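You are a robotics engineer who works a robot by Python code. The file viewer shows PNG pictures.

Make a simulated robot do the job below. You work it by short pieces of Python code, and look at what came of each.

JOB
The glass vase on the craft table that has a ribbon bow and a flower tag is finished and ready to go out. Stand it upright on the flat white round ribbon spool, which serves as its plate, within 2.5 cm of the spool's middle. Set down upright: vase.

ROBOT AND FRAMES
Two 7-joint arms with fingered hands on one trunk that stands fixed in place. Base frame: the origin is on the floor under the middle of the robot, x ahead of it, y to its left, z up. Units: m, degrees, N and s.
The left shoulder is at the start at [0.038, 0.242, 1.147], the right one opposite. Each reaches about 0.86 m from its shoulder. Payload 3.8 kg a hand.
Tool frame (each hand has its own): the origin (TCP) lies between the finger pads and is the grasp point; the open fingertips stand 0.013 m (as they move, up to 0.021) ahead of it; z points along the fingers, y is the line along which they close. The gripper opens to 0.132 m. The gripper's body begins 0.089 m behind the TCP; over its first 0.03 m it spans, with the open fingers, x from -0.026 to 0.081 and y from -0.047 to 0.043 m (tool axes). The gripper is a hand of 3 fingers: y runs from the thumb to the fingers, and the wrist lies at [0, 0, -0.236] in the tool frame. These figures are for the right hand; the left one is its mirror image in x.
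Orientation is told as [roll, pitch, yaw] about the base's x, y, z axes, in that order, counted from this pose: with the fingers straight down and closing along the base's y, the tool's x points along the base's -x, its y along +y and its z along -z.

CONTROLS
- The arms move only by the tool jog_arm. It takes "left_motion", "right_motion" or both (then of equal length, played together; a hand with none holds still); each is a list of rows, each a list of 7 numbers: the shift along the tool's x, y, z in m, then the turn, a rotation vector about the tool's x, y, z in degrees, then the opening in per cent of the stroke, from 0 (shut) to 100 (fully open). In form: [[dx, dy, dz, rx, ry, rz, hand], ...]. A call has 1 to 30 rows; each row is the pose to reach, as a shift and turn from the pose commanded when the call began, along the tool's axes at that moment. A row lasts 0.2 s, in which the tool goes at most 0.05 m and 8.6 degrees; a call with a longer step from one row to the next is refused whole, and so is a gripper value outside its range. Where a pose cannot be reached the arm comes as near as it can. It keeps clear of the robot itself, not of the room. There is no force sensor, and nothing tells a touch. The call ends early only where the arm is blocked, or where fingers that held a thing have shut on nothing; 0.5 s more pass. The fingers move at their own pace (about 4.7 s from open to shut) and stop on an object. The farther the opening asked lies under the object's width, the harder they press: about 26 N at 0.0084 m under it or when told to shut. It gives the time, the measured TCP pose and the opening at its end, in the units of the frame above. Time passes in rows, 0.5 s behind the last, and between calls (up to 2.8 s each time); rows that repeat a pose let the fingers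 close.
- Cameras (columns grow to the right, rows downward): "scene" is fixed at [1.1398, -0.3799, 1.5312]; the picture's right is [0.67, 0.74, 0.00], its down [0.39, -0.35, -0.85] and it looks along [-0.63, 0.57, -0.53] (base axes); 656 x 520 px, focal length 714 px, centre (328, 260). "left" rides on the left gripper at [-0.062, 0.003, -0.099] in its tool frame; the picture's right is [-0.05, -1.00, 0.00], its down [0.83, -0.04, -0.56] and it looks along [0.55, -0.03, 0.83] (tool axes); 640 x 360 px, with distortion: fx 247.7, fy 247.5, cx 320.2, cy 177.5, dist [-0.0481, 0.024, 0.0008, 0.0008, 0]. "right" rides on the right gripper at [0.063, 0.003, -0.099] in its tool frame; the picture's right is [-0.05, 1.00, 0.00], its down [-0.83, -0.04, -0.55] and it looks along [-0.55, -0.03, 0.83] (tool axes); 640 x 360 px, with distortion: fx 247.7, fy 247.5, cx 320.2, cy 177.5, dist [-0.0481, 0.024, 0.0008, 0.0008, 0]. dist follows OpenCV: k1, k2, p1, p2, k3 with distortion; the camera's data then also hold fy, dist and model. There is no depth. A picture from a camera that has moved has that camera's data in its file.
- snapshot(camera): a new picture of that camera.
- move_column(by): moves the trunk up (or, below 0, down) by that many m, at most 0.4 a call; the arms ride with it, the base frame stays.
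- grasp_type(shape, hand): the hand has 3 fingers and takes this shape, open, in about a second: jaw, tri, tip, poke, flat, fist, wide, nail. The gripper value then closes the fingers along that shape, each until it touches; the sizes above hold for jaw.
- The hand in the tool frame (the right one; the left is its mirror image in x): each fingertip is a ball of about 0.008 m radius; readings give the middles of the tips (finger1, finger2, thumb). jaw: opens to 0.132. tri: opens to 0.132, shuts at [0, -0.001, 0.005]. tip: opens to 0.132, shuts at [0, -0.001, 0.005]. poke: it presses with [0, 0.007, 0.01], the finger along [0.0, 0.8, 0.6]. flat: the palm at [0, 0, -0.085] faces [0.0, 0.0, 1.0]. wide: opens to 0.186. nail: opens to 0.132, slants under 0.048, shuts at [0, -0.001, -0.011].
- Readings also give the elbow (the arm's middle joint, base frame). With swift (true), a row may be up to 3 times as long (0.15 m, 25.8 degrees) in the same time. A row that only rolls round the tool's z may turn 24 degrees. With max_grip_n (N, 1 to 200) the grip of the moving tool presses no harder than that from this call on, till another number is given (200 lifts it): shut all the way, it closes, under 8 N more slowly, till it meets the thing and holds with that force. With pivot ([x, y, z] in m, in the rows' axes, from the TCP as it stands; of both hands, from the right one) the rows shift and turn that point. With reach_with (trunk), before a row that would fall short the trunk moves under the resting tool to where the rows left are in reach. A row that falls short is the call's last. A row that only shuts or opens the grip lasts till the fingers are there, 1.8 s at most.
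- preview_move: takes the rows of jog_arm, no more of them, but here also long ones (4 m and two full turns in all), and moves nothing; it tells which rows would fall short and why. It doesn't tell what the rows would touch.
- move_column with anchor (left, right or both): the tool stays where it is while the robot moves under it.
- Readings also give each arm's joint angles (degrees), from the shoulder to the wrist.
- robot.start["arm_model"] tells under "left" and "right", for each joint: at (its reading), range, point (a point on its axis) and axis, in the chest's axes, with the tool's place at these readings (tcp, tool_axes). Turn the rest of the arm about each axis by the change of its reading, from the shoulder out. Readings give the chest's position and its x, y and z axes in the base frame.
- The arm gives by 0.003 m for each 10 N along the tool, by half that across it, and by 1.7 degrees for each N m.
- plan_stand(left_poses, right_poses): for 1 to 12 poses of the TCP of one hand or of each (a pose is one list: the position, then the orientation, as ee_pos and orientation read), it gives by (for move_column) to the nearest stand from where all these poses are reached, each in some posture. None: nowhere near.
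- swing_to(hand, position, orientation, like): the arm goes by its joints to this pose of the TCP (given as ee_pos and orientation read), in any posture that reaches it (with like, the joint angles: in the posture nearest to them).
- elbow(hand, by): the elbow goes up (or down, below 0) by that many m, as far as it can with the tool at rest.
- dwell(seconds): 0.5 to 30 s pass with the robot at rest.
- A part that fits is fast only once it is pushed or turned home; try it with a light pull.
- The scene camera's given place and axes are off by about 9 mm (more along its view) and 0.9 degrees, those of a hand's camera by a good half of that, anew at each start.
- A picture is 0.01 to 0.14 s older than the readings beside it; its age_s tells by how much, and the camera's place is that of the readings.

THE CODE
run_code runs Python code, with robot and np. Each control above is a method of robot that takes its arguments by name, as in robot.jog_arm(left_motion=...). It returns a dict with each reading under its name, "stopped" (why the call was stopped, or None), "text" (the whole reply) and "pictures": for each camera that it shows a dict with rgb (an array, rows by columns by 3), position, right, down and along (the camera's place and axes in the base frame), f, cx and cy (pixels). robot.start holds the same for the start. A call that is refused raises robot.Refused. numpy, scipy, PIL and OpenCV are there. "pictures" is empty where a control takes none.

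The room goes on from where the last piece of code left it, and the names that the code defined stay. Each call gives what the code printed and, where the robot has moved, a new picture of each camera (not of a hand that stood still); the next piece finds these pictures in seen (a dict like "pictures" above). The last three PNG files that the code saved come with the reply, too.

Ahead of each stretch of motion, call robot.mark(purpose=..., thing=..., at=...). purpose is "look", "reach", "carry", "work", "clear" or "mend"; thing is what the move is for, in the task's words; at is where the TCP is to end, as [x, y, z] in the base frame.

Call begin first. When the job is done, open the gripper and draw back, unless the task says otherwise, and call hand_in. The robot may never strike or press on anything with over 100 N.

Request:
begin()

```text
The code runs in /workdir/runs/start0.
time: 0.0
left_ee_pos: [0.3259, 0.3584, 1.0063]
left_orientation: [0.0, 0.0, 0.0]
left_opening: 0.1317
left_shape: jaw
left_fingertips: [[-0.0117, 0.074, 0.005], [0.0126, 0.0741, 0.0052], [-0.0003, -0.0746, 0.0038]]
left_joint angles: [25.3, 107.6, 1.4, 128.3, -70.3, 87.5, -45.9]
left_elbow: [0.0951, 0.5438, 1.2466]
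right_ee_pos: [0.439, 0.0087, 1.0176]
right_orientation: [0.0, -0.1, 0.0]
right_opening: 0.1318
right_shape: jaw
right_fingertips: [[0.0124, 0.0737, 0.0048], [-0.0126, 0.0746, 0.0046], [0.0005, -0.0755, 0.0047]]
right_joint angles: [101.3, 32.7, -56.9, 94.7, 91.1, -105.8, -6.7]
right_elbow: [0.3764, -0.2732, 1.1746]
trunk travel left (down, up): [-0.448, 0.033]
chest position: [0.0105, -0.0011, 1.1543]
chest axes: [[0.9636, 0.0, -0.2673], [0.0, 1.0, 0.0], [0.2673, 0.0, 0.9636]]
at 0 s; pictures: scene, right, left
```

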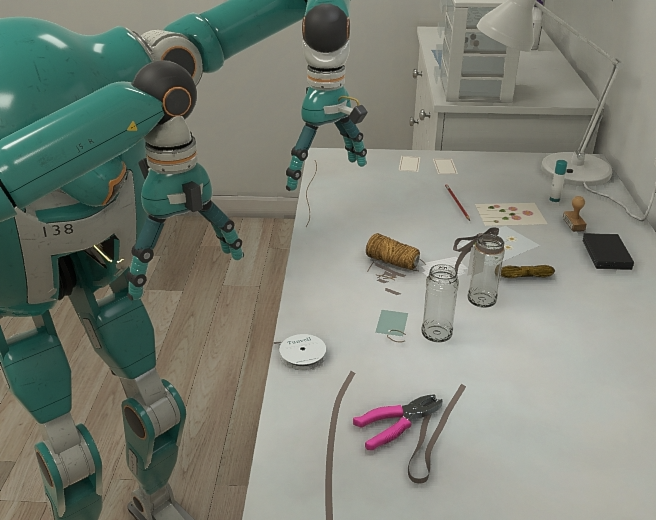

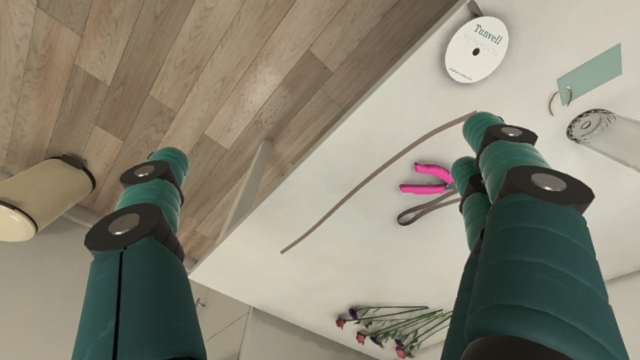

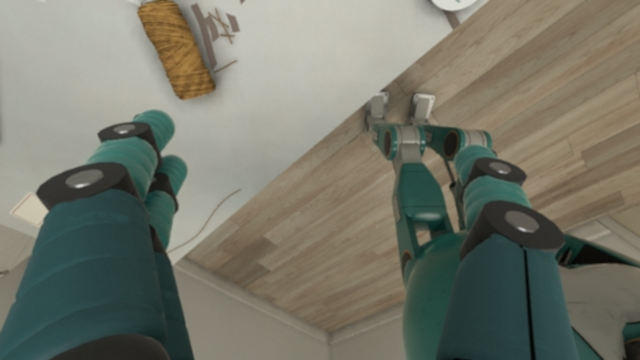

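```python
import numpy as np, cv2
from PIL import Image
S=robot.start
print(S.keys())
for k,p in S['pictures'].items():
    print(k,{a:b for a,b in p.items() if a!='rgb'})
print(S['arm_model'])
def crop(p,box,scale,name):
    im=Image.fromarray(p['rgb'] if isinstance(p,dict) else p).crop(box)
    im=im.resize((im.width*scale,im.height*scale),Image.BICUBIC); im.save(name)
crop(S['pictures']['scene'],(400,200,570,360),6,'a.png')
crop(S['pictures']['scene'],(0,0,656,520),2,'b.png')
crop(S['pictures']['right'],(400,0,640,200),5,'c.png')
```

```text
dict_keys(['stopped', 'text', 'time', 'left_ee_pos', 'left_orientation', 'left_opening', 'left_shape', 'left_fingertips', 'left_joint angles', 'left_elbow', 'right_ee_pos', 'right_orientation', 'right_opening', 'right_shape', 'right_fingertips', 'right_joint angles', 'right_elbow', 'trunk travel left (down, up)', 'chest position', 'chest axes', 'pictures', 'arm_model'])
scene {'position': array([ 1.1398, -0.3799,  1.5312]), 'right': array([0.6722, 0.7403, 0.    ]), 'down': array([ 0.3905, -0.3546, -0.8496]), 'along': array([-0.629 ,  0.5711, -0.5275]), 'f': 714.3, 'cx': 328.0, 'cy': 260.0, 'age_s': 0.043}
right {'position': array([0.3765, 0.0123, 1.1169]), 'right': array([0.051 , 0.9987, 0.0017]), 'down': array([ 0.8302, -0.0433,  0.5557]), 'along': array([ 0.555 , -0.0269, -0.8314]), 'f': 247.7, 'cx': 320.2, 'cy': 177.5, 'fy': 247.5, 'dist': array([-0.0481,  0.024 ,  0.0008,  0.0008,  0.    ]), 'model': 'radial', 'age_s': 0.044}
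left {'position': array([0.3887, 0.3613, 1.1061]), 'right': array([ 5.110e-02, -9.987e-01, -1.000e-04]), 'down': array([-0.8312, -0.0426,  0.5543]), 'along': array([-0.5536, -0.0282, -0.8323]), 'f': 247.7, 'cx': 320.2, 'cy': 177.5, 'fy': 247.5, 'dist': array([-0.0481,  0.024 ,  0.0008,  0.0008,  0.    ]), 'model': 'radial', 'age_s': 0.04}
{'left': {'at': [25.27, 107.56, 1.38, 128.28, -70.35, 87.51, -45.94], 'range': [[-66.0, 170.0], [-23.0, 147.0], [-147.0, 147.0], [2.0, 144.0], [-164.0, 164.0], [-115.0, 115.0], [-172.0, 172.0]], 'point': [[0.02, 0.1739, 0.0], [0.0287, 0.2423, 0.0019], [0.0284, 0.3346, 0.031], [0.0543, 0.5458, 0.1116], [0.1376, 0.4994, 0.1407], [0.2799, 0.3587, 0.171], [0.2946, 0.3587, 0.118]], 'axis': [[0.0, -0.9553, -0.2955], [0.9043, -0.1262, 0.4079], [0.0027, -0.9536, -0.3011], [0.4486, 0.2702, -0.8519], [-0.7032, 0.695, -0.1499], [0.6703, 0.7184, 0.1861], [-0.2673, -0.0002, 0.9636]], 'slides': [False, False, False, False, False, False, False], 'tcp': [0.343, 0.3588, -0.0567], 'tool_axes': [[-0.9636, 0.0004, -0.2673], [0.0003, 1.0, 0.0003], [0.2673, 0.0002, -0.9636]]}, 'right': {'at': [101.29, 32.74, -56.93, 94.69, 91.11, -105.78, -6.74], 'range': [[-66.0, 170.0], [-23.0, 147.0], [-147.0, 147.0], [2.0, 144.0], [-164.0, 164.0], [-115.0, 115.0], [-172.0, 172.0]], 'point': [[0.02, -0.1739, 0.0], [0.04, -0.2357, 0.0233], [0.1314, -0.2551, 0.0484], [0.3479, -0.2724, 0.1163], [0.3795, -0.1851, 0.1525], [0.3867, 0.0083, 0.2117], [0.4015, 0.0083, 0.1587]], 'axis': [[0.0, -0.9553, 0.2955], [0.1958, -0.2898, -0.9368], [0.9447, -0.2004, 0.2595], [-0.3076, -0.2678, 0.9131], [0.0358, 0.9556, 0.2924], [0.9566, -0.1174, 0.2666], [0.2685, 0.0, -0.9633]], 'slides': [False, False, False, False, False, False, False], 'tcp': [0.4502, 0.0083, -0.016], 'tool_axes': [[-0.9633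, 0.0, -0.2685], [0.0, 1.0, 0.0], [0.2685, 0.0, -0.9633]]}}
at 0 s; pictures: a.png, b.png, c.png
```

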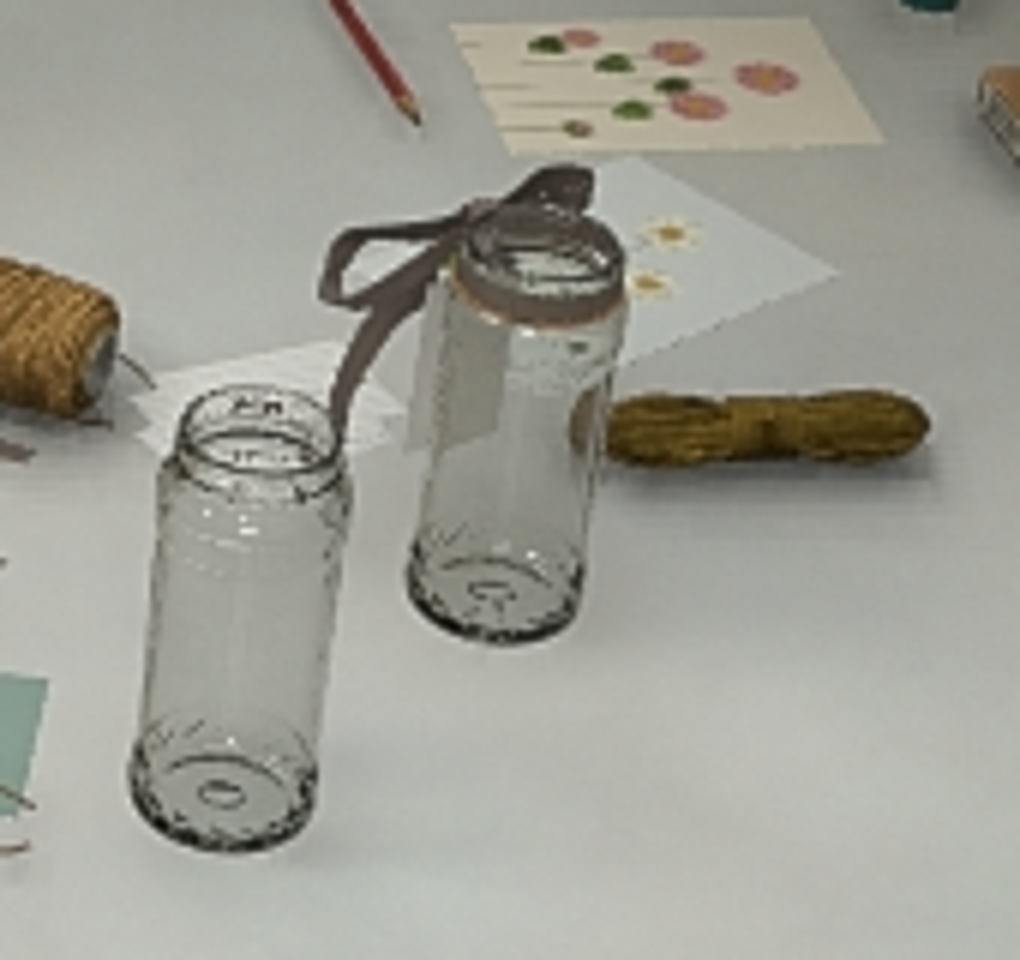

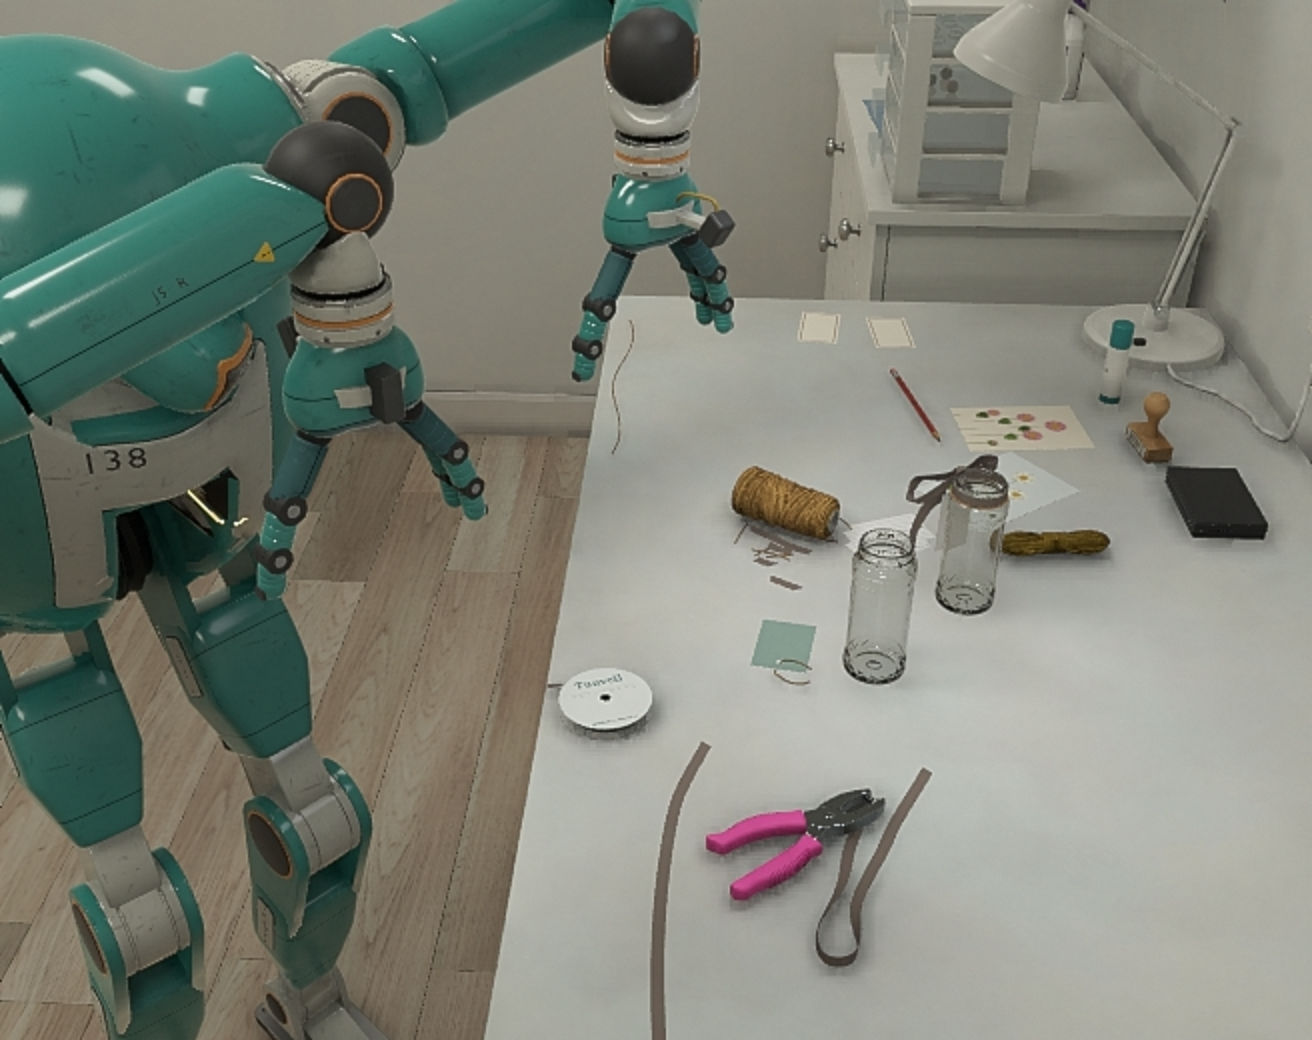

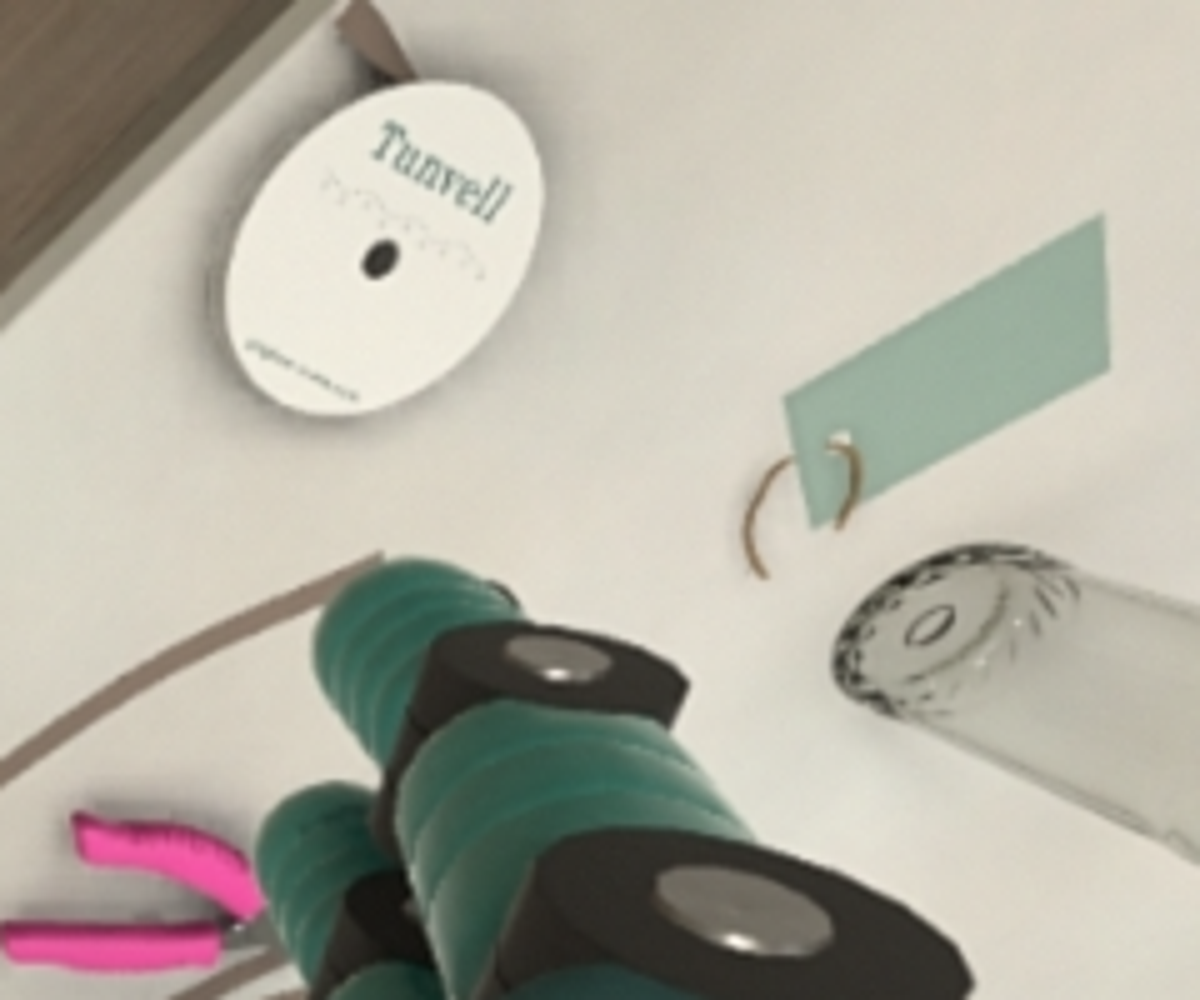

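```python
def ray(p,u,v):
    if 'dist' in p:
        K=np.array([[p['f'],0,p['cx']],[0,p.get('fy',p['f']),p['cy']],[0,0,1]])
        xy=cv2.undistortPointsIter(np.array([[[u,v]]],float),K,np.array(p['dist']),None,None,(3,100,1e-9))[0,0]
    else: xy=[(u-p['cx'])/p['f'],(v-p['cy'])/p['f']]
    d=p['right']*xy[0]+p['down']*xy[1]+p['along']
    return np.array(p['position']),d/np.linalg.norm(d)
def proj(p,X):
    X=np.atleast_2d(X)-p['position']
    c=np.stack([X@p['right'],X@p['down'],X@p['along']],1)
    K=np.array([[p['f'],0,p['cx']],[0,p.get('fy',p['f']),p['cy']],[0,0,1]])
    return cv2.projectPoints(c,np.zeros(3),np.zeros(3),K,np.array(p.get('dist',np.zeros(5))))[0][:,0]
def tri(*rs):
    A=sum(np.eye(3)-np.outer(d,d) for o,d in rs); b=sum((np.eye(3)-np.outer(d,d))@o for o,d in rs)
    X=np.linalg.solve(A,b)
    return X.round(4),[round(float(np.linalg.norm(np.cross(X-o,d))),4) for o,d in rs]
def onz(p,u,v,z):
    o,d=ray(p,u,v); return (o+d*(z-o[2])/d[2]).round(4)
P=S['pictures']; sc,rc,lc=P['scene'],P['right'],P['left']
print('spool',tri(ray(sc,302.3,348.4),ray(rc,475.5,51.3)))
print('plain base',tri(ray(sc,400+221/6-.5,200+794/6-.5),ray(rc,400+930/5-.5,625/5-.5)))
for s,r in [((381.7,309.8),(620.3,42.3)),((407.5,312.6),(621.7,73.3)),((375.3,332.3),(556.2,79.3)),((403,335.4),(562.3,105.5))]:
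    print('tag',tri(ray(sc,*s),ray(rc,*r)))
print('ribbon end',tri(ray(sc,352.6,371.6),ray(rc,476,111.5)))
print('twine',tri(ray(sc,392,250),ray(lc,177,48)))
print('string end',tri(ray(sc,306,226),ray(lc,240,190)))
crop(sc,(260,280,430,400),6,'a.png')
crop(lc,(100,0,500,220),3,'c.png')
```

```text
spool (array([0.424 , 0.2079, 0.781 ]), [0.0046, 0.0046])
plain base (array([0.536 , 0.4177, 0.767 ]), [0.0069, 0.0069])
tag (array([0.4259, 0.3958, 0.7667]), [0.0061, 0.0061])
tag (array([0.4638, 0.4231, 0.7666]), [0.0068, 0.0068])
tag (array([0.4657, 0.3383, 0.7685]), [0.0059, 0.0059])
tag (array([0.5039, 0.3671, 0.7676]), [0.0068, 0.0068])
ribbon end (array([0.5084, 0.2425, 0.764 ]), [0.0051, 0.0051])
twine (array([0.3525, 0.505 , 0.8238]), [0.003, 0.003])
string end (array([0.1471, 0.4697, 0.8001]), [0.0085, 0.0085])
at 0 s; pictures: a.png, c.png
```

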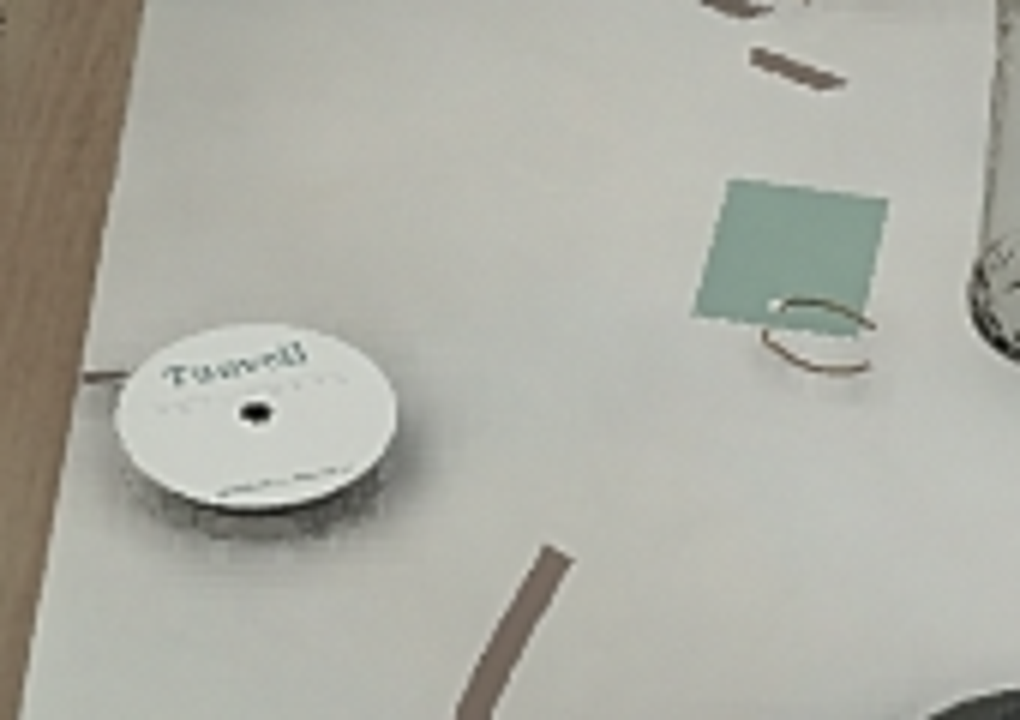

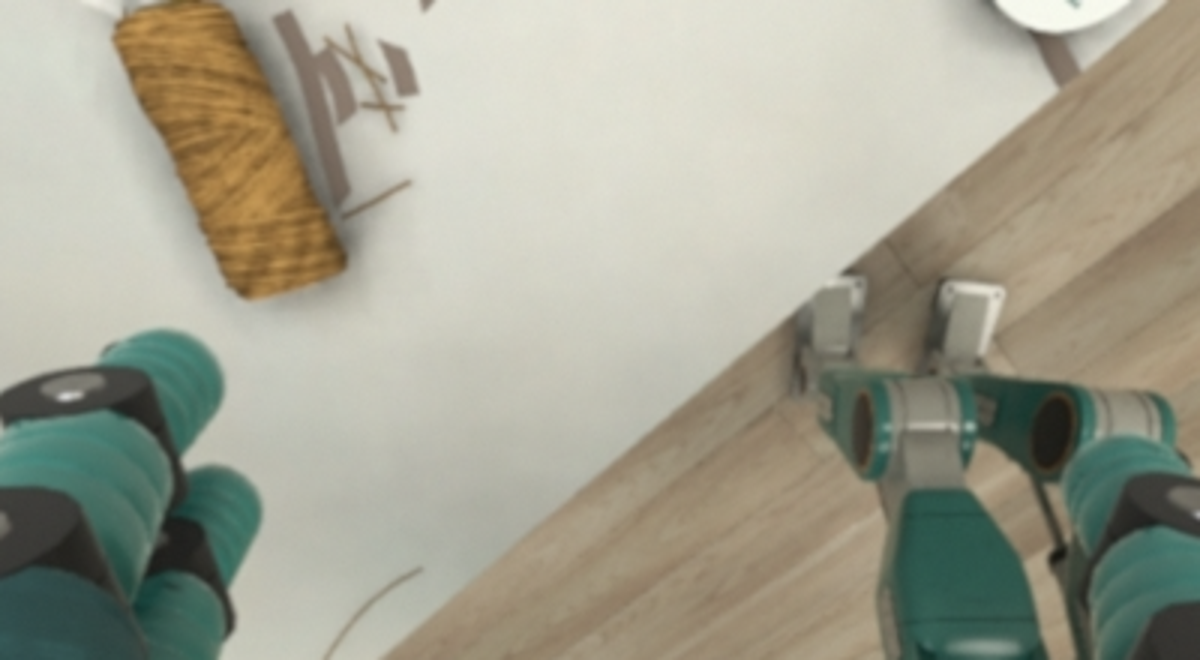

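```python
def avg(cam,n=6):
    ps=[robot.snapshot(camera=cam)['pictures'][cam] for i in range(n)]
    p=dict(ps[-1]); p['rgb']=np.mean([q['rgb'].astype(float) for q in ps],0).round().astype(np.uint8); return p
sc0=avg('scene'); rc0=avg('right',4); lc0=avg('left',4)
from scipy.spatial.transform import Rotation as Rot
R0=np.diag([-1.,1,-1])
def Rtool(o): return Rot.from_euler('xyz',o,degrees=True).as_matrix()@R0
def ori(R): return Rot.from_matrix(R@R0.T).as_euler('xyz',degrees=True)
def tips(r,h): return np.array(r[h+'_ee_pos'])+np.array(r[h+'_fingertips'])@Rtool(r[h+'_orientation']).T
from PIL import ImageDraw
def view(p,box,s,name,pts=None,lines=None,rad=2):
    im=Image.fromarray(p['rgb']).crop(box); im=im.resize((im.width*s,im.height*s),Image.BICUBIC)
    d=ImageDraw.Draw(im)
    f=lambda q:((q[0]+.5-box[0])*s,(q[1]+.5-box[1])*s)
    if pts is not None:
        for q in proj(p,pts):
            x,y=f(q); d.ellipse([x-rad,y-rad,x+rad,y+rad],outline='red')
    for L in (lines or []):
        d.line([f(q) for q in proj(p,L)],fill='red')
    im.save(name)
view(sc0,(110,210,260,310),8,'a.png',tips(S,'right'),rad=48)
view(sc0,(270,120,380,200),10,'b.png',tips(S,'left'),rad=47)
view(sc0,(410,215,520,350),9,'c.png')
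print(proj(sc0,tips(S,'right')),proj(sc0,tips(S,'left')))
```

```text
[[228.63916236 258.56436528]
 [239.92473815 265.33793395]
 [136.40080176 304.35248198]] [[363.54691256 173.51912718]
 [353.91942166 169.28775686]
 [294.0677694  196.56559551]]
at 0 s; pictures: a.png, b.png, c.png
```

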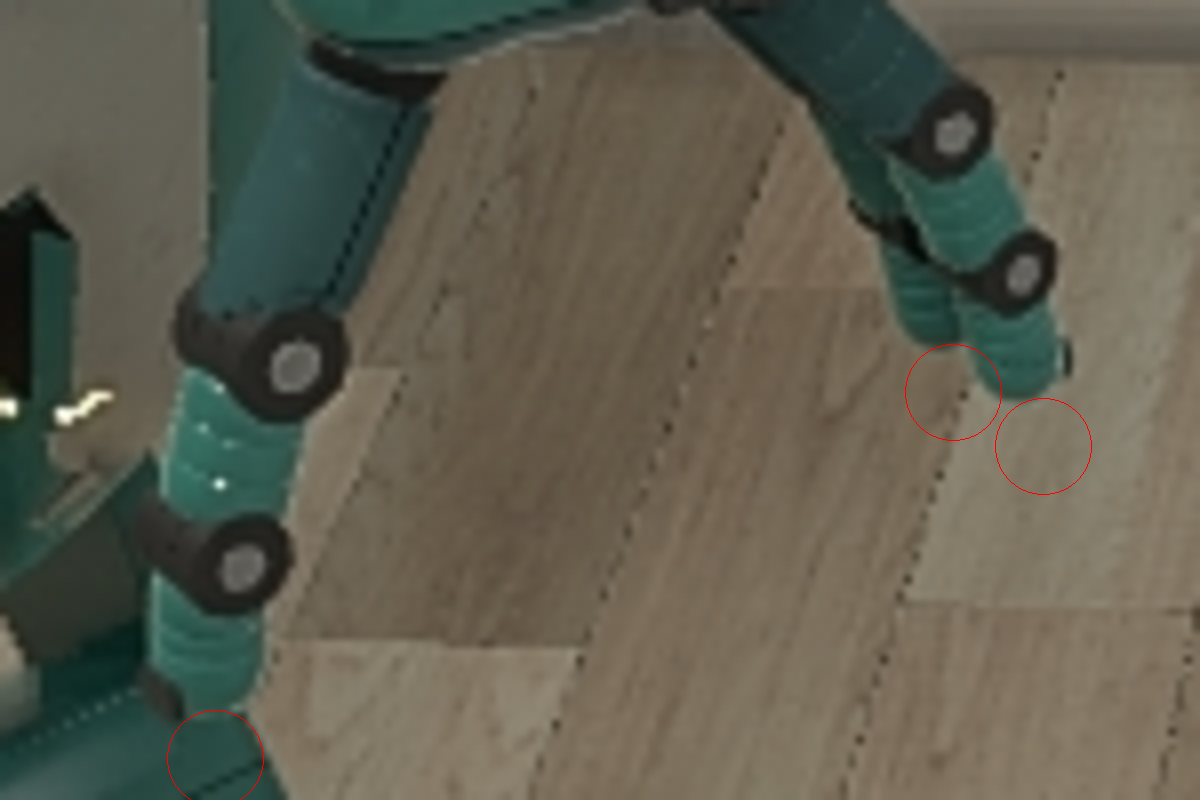

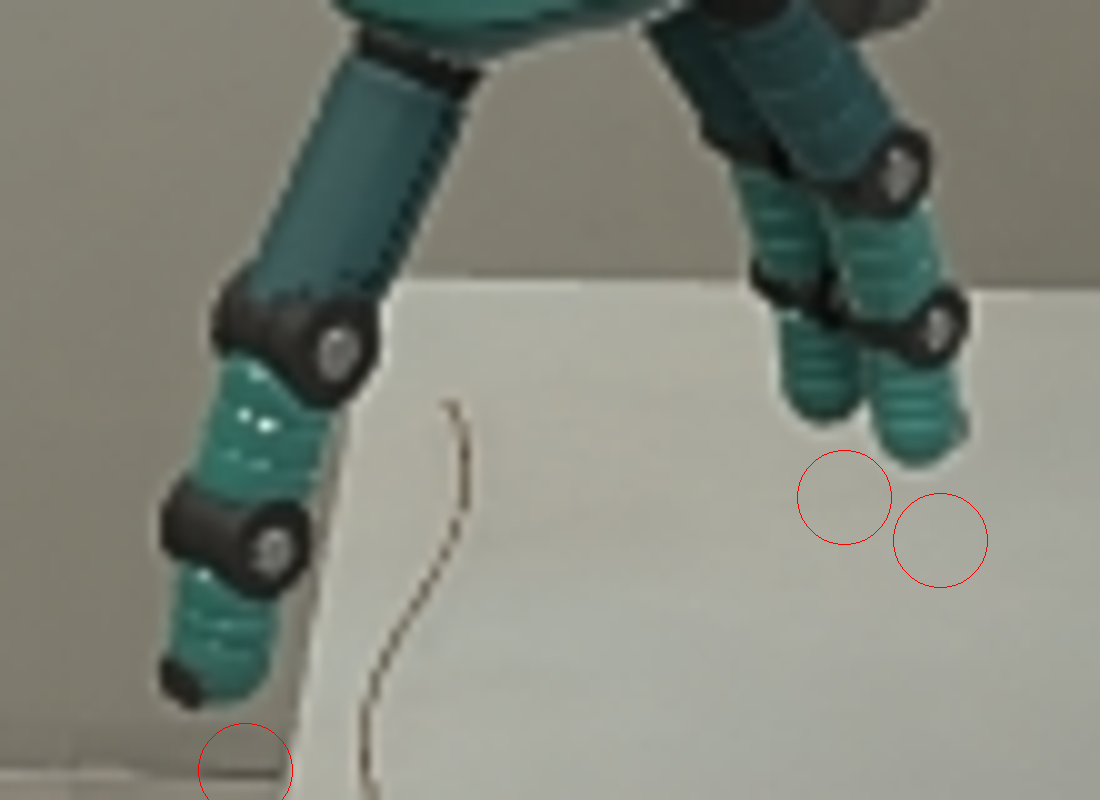

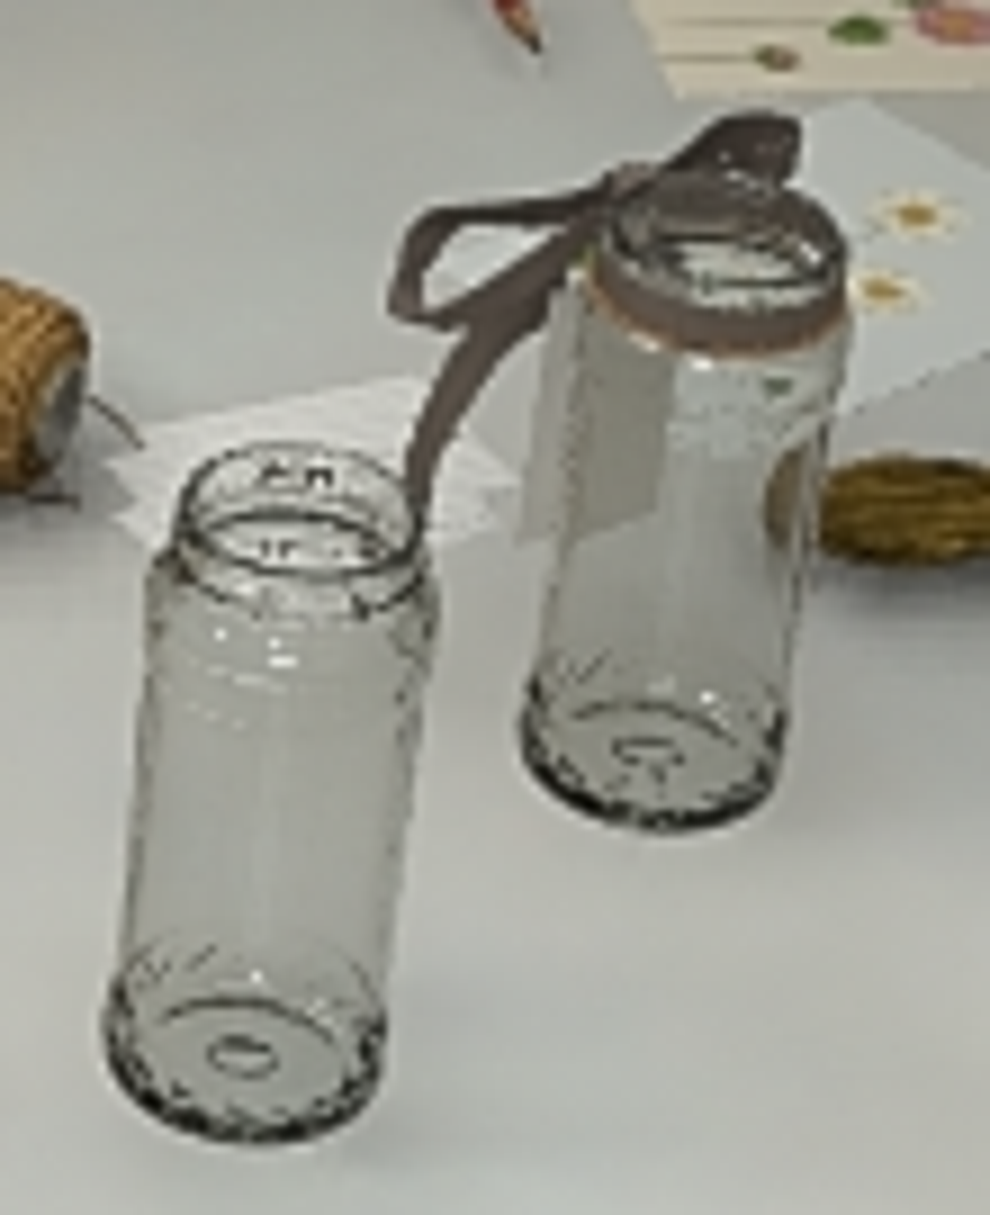

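```python
view(rc0,(60,80,600,260),3,'a.png',tips(S,'right'),rad=50)
view(lc0,(60,80,600,260),3,'b.png',tips(S,'left'),rad=50)
view(sc0,(290,205,440,310),9,'c.png')
```

```text
at 0 s; pictures: a.png, b.png, c.png
```

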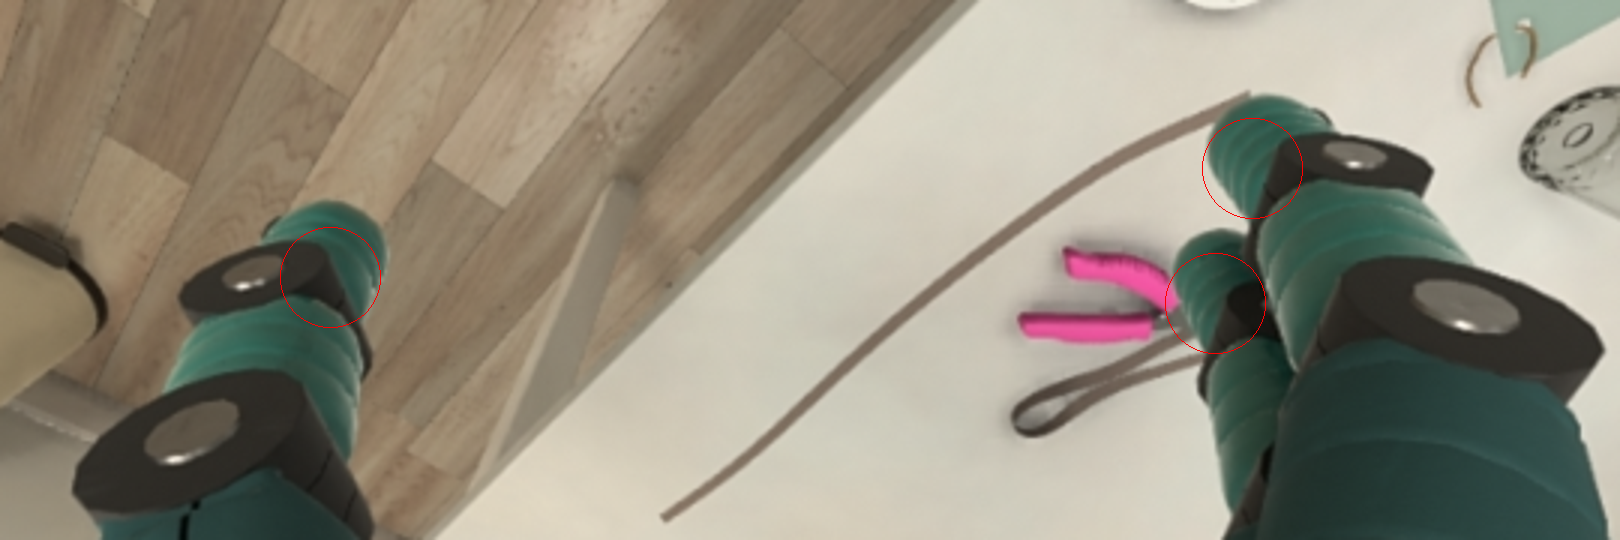

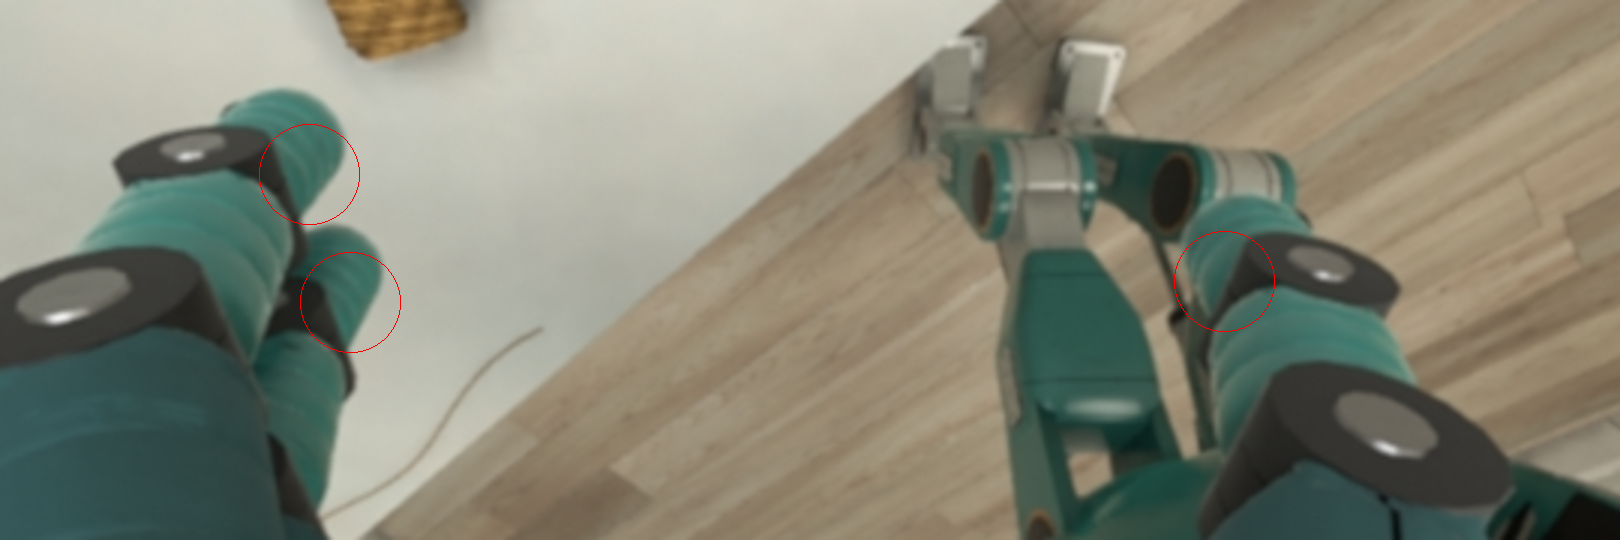

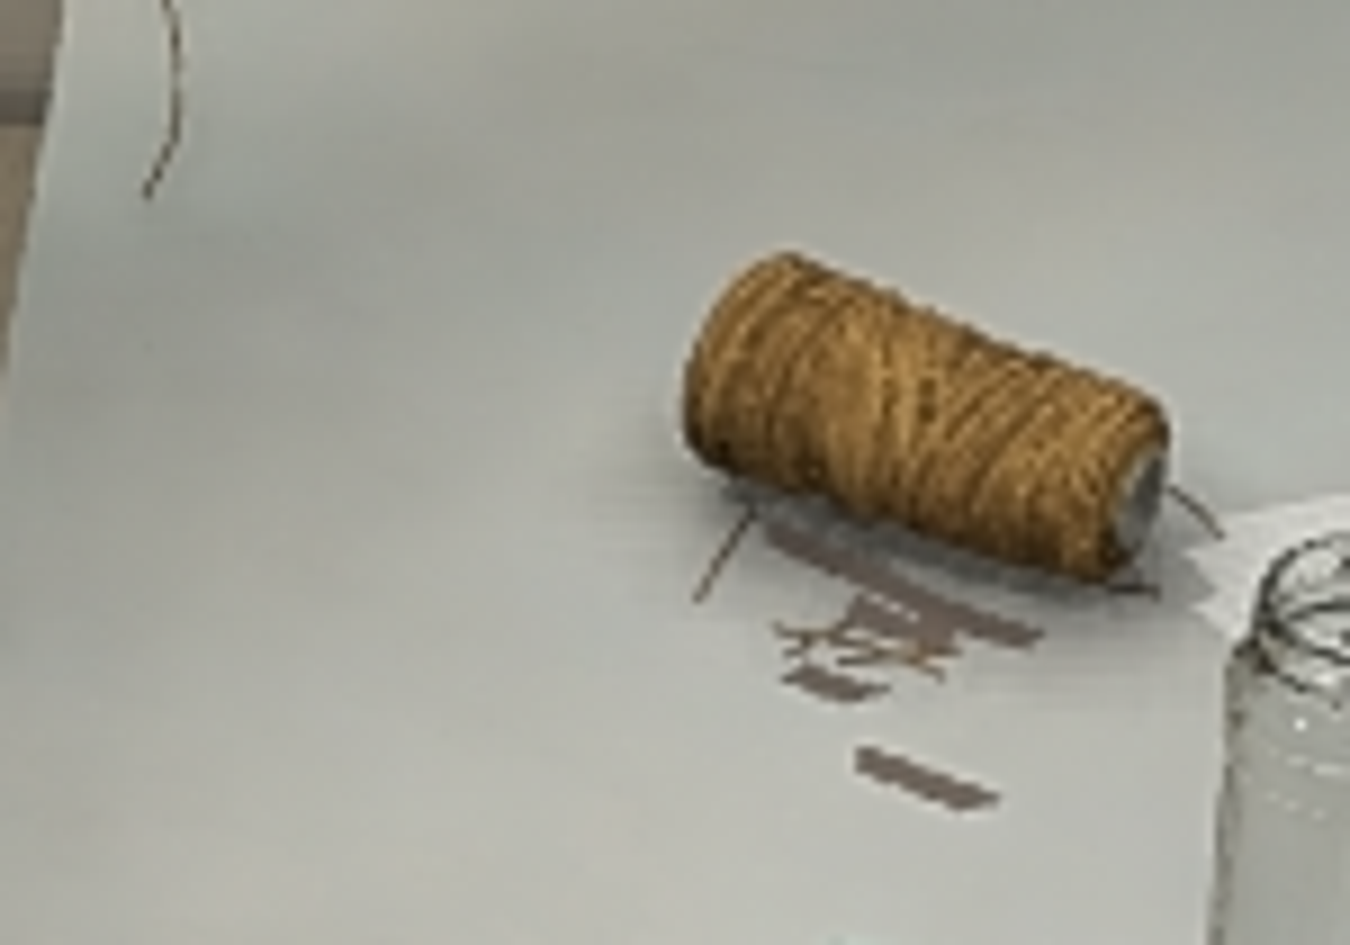

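```python
from scipy.optimize import least_squares
def corr(p,c):
    M=np.stack([p['right'],p['down'],p['along']],1); U,_,Vt=np.linalg.svd(M); M=U@Vt
    q=dict(p); q['position']=p['position']+M@c[:3]; M2=M@Rot.from_rotvec(c[3:]).as_matrix()
    q['right'],q['down'],q['along']=M2.T; return q
def px(box,s,x,y): return (box[0]+x/s-.5,box[1]+y/s-.5)
CI={'scene':0,'right':1,'left':2}
known=[]
for X,uv in zip(tips(S,'right'),[(226.4,247.5),(236.75,253.9),(134.9,292.4)]): known.append(('scene',sc0,X,uv,.7))
for X,uv in zip(tips(S,'left'),[(361.2,161.9),(351.8,157.6),(291.5,185.2)]): known.append(('scene',sc0,X,uv,.7))
for X,uv in zip(tips(S,'right'),[(1265,150),(1222,277),(330,255)]): known.append(('right',rc0,X,px((60,80),3,*uv),2.5))
for X,uv in zip(tips(S,'left'),[(286,145),(335,272),(1240,250)]): known.append(('left',lc0,X,px((60,80),3,*uv),2.5))
A=(260,280);B=(290,205)
feats={ # name: (height above table or None, obs)
 'spool':(None,[('scene',sc0,px(A,6,256,412)),('right',rc0,px((400,0),5,380,259))]),
 't1':(0,[('scene',sc0,px(A,6,730,180)),('right',rc0,px((400,0),5,1104,213))]),
 't2':(0,[('scene',sc0,px(A,6,889,200)),('right',rc0,px((400,0),5,1111,369))]),
 't3':(0,[('scene',sc0,px(A,6,694,316)),('right',rc0,px((400,0),5,783,398))]),
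 't4':(0,[('scene',sc0,px(A,6,860,336)),('right',rc0,px((400,0),5,814,530))]),
 'rib':(0,[('scene',sc0,px(A,6,559,552)),('right',rc0,px((400,0),5,384,561))]),
 'str':(0.001,[('scene',sc0,px(B,9,146,198)),('left',lc0,px((60,80),3,543,328))]),
 'tw':(0.001,[('scene',sc0,px(B,9,697,601)),('left',lc0,px((100,0),3,411,182))]),
 'r2':(0.001,[('scene',sc0,px(B,9,1035,640)),('left',lc0,px((100,0),3,283,14))]),
 'r3':(0.001,[('scene',sc0,px(B,9,793,674)),('left',lc0,px((100,0),3,409,95))]),
}
def fit():
    names=list(feats)
    x0=np.r_[np.zeros(18),0.76,np.concatenate([tri(*[ray(p,*uv) for c,p,uv in feats[n][1]])[0] for n in names])]
    def res(x):
        C=x[:18].reshape(3,6); r=[]
        r+=list(C[0]/np.r_[.005,.005,.009,[np.radians(.55)]*3])
        for i in (1,2): r+=list(C[i]/np.r_[.003,.003,.005,[np.radians(.33)]*3])
        for c,p,X,uv,s in known: r+=list((proj(corr(p,C[CI[c]]),X)[0]-uv)/s)
        for i,n in enumerate(names):
            X=x[19+3*i:22+3*i]; h,ob=feats[n]
            if h is not None: r.append((X[2]-x[18]-h)/.0007)
            for c,p,uv in ob: r+=list((proj(corr(p,C[CI[c]]),X)[0]-uv)/.7)
        return np.array(r)
    o=least_squares(res,x0,x_scale=.01)
    cov=np.linalg.inv(o.jac.T@o.jac)
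    print('cost',o.cost,len(o.fun),'max',abs(o.fun).max(),abs(o.fun).argmax(),'table',o.x[18],cov[18,18]**.5)
    C=o.x[:18].reshape(3,6); print(np.c_[C[:,:3]*1000,np.degrees(C[:,3:])].round(2))
    F={n:o.x[19+3*i:22+3*i] for i,n in enumerate(names)}
    for n in F: print(n,F[n].round(4))
    return C,o.x[18],F
C,zt,F=fit()
scc=corr(sc0,C[0])
Bx=(410,215)
for nm,b,t,w in [('bow',(652,752),(722,236),(519,787)),('plain',(245,1050),(298,508),(104,386))]:
    Xb=onz(scc,*px(Bx,9,*b),zt+.003)
    X,e=tri((Xb,np.array([0,0,1.])),ray(scc,*px(Bx,9,*t)))
    print(nm,Xb,X,e,'diam',(w[1]-w[0])/9/714.3*((Xb-scc['position'])@scc['along']))
print('spool d',(398-117)/6/714.3*((F['spool']-scc['position'])@scc['along']))
```

```text
cost 10.259607901992474 91 max 1.7317570053624785 3 table 0.7496642895435683 0.0019755698897014683
[[ 1.37 -0.72 -3.37 -0.95  0.13 -0.07]
 [-0.04  2.96  1.43 -0.22 -0.23 -0.16]
 [ 0.67  4.04  4.34 -0.22 -0.16  0.14]]
spool [0.4301 0.2117 0.7615]
t1 [0.4319 0.4011 0.7496]
t2 [0.4714 0.4287 0.7496]
t3 [0.4729 0.3438 0.7499]
t4 [0.5123 0.372  0.7499]
rib [0.5177 0.2445 0.7493]
str [0.1143 0.4912 0.7508]
tw [0.3269 0.4688 0.7506]
r2 [0.3871 0.5119 0.7507]
r3 [0.3607 0.4651 0.7506]
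bow [0.5369 0.5618 0.7527] [0.5364 0.5615 0.8776] [0.0005, 0.0005] diam 0.055572982013479905
plain [0.5448 0.4233 0.7527] [0.5444 0.423  0.8791] [0.0005, 0.0005] diam 0.05481696255898086
spool d 0.07842719457431321
at 0 s; pictures: none, as the robot has not moved
```

```python
V=np.array([.5367,.5617])
for n,uv,zs in [('knot',(622,180),(.865,.875)),('loopL',(400,290),(.85,.865,.88)),('loopLtop',(430,212),(.865,.88,.89)),('loopR',(790,125),(.865,.88)),('tail',(415,510),(.8,.82)),('tagbl',(520,545),(.79,.80,.81)),('tagbr',(660,505),(.79,.8,.81))]:
    print(n,[(onz(scc,*px(Bx,9,*uv),z)[:2]-V).round(3) for z in zs])
def rows_from(r,h,poses):
    p0=np.array(r[h+'_ee_pos']); Rr=Rtool(r[h+'_orientation'])
    return [[*map(float,Rr.T@(np.array(p)-p0)),*map(float,Rot.from_matrix(Rr.T@R).as_rotvec(degrees=True)),float(g)] for p,R,g in poses]
for o in [(0,0,0),(0,0,20),(0,0,-20),(0,-15,0)]:
    R=Rtool(o)
    r=robot.preview_move(left_motion=rows_from(S,'left',[((*V,.95),R,80),((*V,.84),R,80),((*V,.92),R,80),((.43,.45,.93),R,80),((.43,.212,.92),R,80),((.43,.212,.85),R,80)]))
    print(o,r['text'])
```

```text
knot [array([-0.039,  0.02 ]), array([-0.03 ,  0.006])]
loopL [array([-0.057, -0.026]), array([-0.042, -0.046]), array([-0.028, -0.067])]
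loopLtop [array([-0.058, -0.019]), array([-0.043, -0.039]), array([-0.033, -0.053])]
loopR [array([-0.03 ,  0.064]), array([-0.016,  0.041])]
tail [array([-0.048, -0.025]), array([-0.03, -0.05])]
tagbl [array([-0.034, -0.006]), array([-0.026, -0.019]), array([-0.017, -0.031])]
tagbr [array([-0.024,  0.027]), array([-0.016,  0.014]), array([-0.007,  0.001])]
(0, 0, 0) every row is in reach
left fingertips at the last pose, as now bent (base frame): [[0.441, 0.286, 0.846], [0.417, 0.286, 0.846], [0.429, 0.137, 0.847]]
(0, 0, 20) every row is in reach
left fingertips at the last pose, as now bent (base frame): [[0.415, 0.286, 0.846], [0.393, 0.278, 0.846], [0.455, 0.142, 0.847]]
(0, 0, -20) every row is in reach
left fingertips at the last pose, as now bent (base frame): [[0.466, 0.278, 0.846], [0.443, 0.286, 0.846], [0.403, 0.142, 0.847]]
(0, -15, 0) every row is in reach
left fingertips at the last pose, as now bent (base frame): [[0.442, 0.286, 0.849], [0.419, 0.286, 0.843], [0.43, 0.137, 0.847]]
at 0 s; pictures: scene
```

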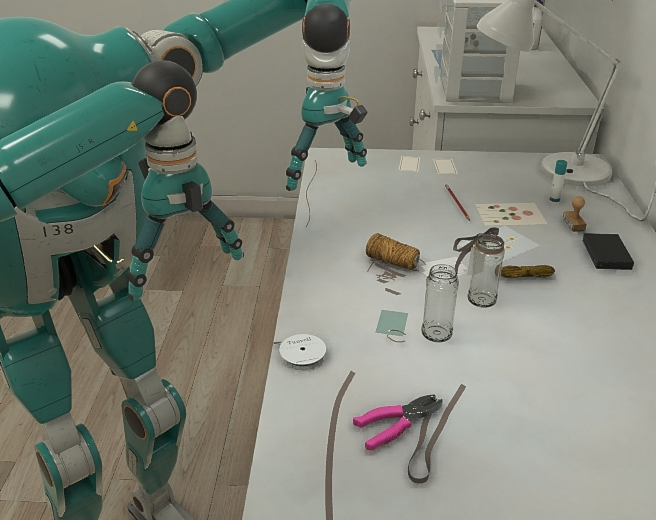

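```python
from scipy.spatial.transform import Slerp
def ease(t): return .5-.5*np.cos(np.pi*t)
def line(r,h,p,R,g0,g1,n):
    p0=np.array(r[h+'_ee_pos']); sl=Slerp([0,1],Rot.from_matrix([Rtool(r[h+'_orientation']),R]))
    return [(p0+(np.array(p)-p0)*s,sl(s).as_matrix(),g0+(g1-g0)*s) for s in ease(np.arange(1,n+1)/n)]
tgt=[*V,.925]
robot.mark(purpose='reach',thing='glass vase with ribbon bow and flower tag',at=[float(V[0]),float(V[1]),.838])
r1=robot.jog_arm(left_motion=rows_from(S,'left',line(S,'left',tgt,Rtool((0,0,-10)),100,72,11)))
print(r1['text'])
```

```text
time: 2.7
left_ee_pos: [0.5364, 0.5611, 0.9269]
left_orientation: [0.0, 0.2, -10.0]
left_opening: 0.0918
left_shape: jaw
left_fingertips: [[-0.0116, 0.0527, 0.005], [0.0116, 0.0538, 0.005], [0.0, -0.0543, 0.0046]]
left_joint angles: [68.2, 70.8, -32.3, 51.7, -106.2, 99.2, -107.7]
left_elbow: [0.2484, 0.4947, 1.1266]
right_ee_pos: [0.439, 0.0088, 1.0177]
right_orientation: [0.0, -0.1, 0.0]
right_opening: 0.1318
right_shape: jaw
right_fingertips: [[0.0124, 0.0737, 0.0048], [-0.0126, 0.0746, 0.0046], [0.0005, -0.0755, 0.0047]]
right_joint angles: [101.3, 32.7, -56.9, 94.7, 91.1, -105.8, -6.7]
right_elbow: [0.3764, -0.2732, 1.1746]
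left joints allow a turn about the tool's z of: [60.0, -290.0]
trunk travel left (down, up): [-0.448, 0.033]
chest position: [0.0105, -0.0011, 1.1543]
chest axes: [[0.9636, 0.0, -0.2673], [0.0, 1.0, 0.0], [0.2673, 0.0, 0.9636]]
at 3 s; pictures: scene, left
```

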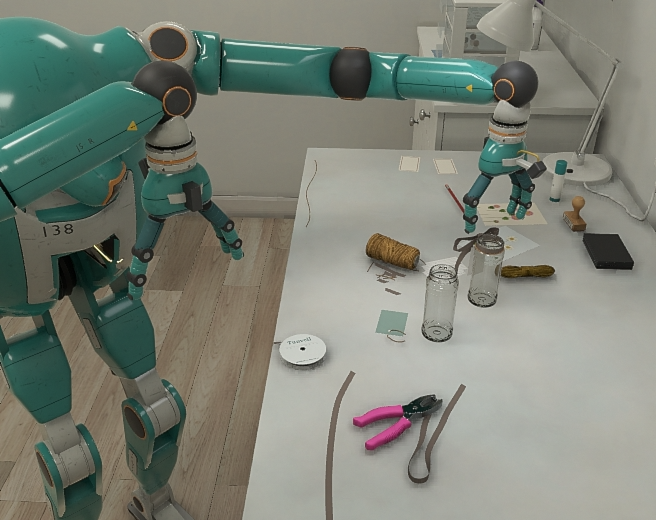

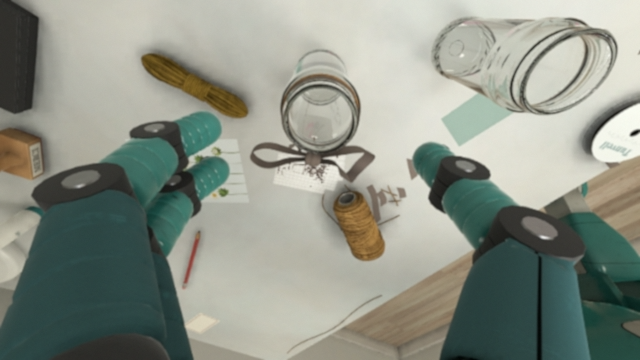

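```python
sc1=avg('scene',4); lc1=avg('left',4)
def circ(c,z,r): 
    a=np.linspace(0,2*np.pi,60); return np.c_[c[0]+r*np.cos(a),c[1]+r*np.sin(a),np.full(60,z)]
l1=corr(lc1,C[2]); V2=np.array([.5446,.4232])
view(l1,(230,30,420,220),6,'a.png',lines=[circ(V,.878,.0235),circ(V,.752,.0275)])
view(l1,(400,0,640,200),5,'b.png',pts=[F[k] for k in ('spool','t1','t2','t3','t4')],lines=[circ(V2,.878,.0235),circ(V2,.752,.0275),circ(F['spool'],F['spool'][2],.039)])
view(corr(sc1,C[0]),(440,160,560,320),7,'c.png',tips(r1,'left'),rad=32,lines=[circ(V,.878,.0235),circ(V,.752,.0275)])
```

```text
at 3 s; pictures: a.png, b.png, c.png
```

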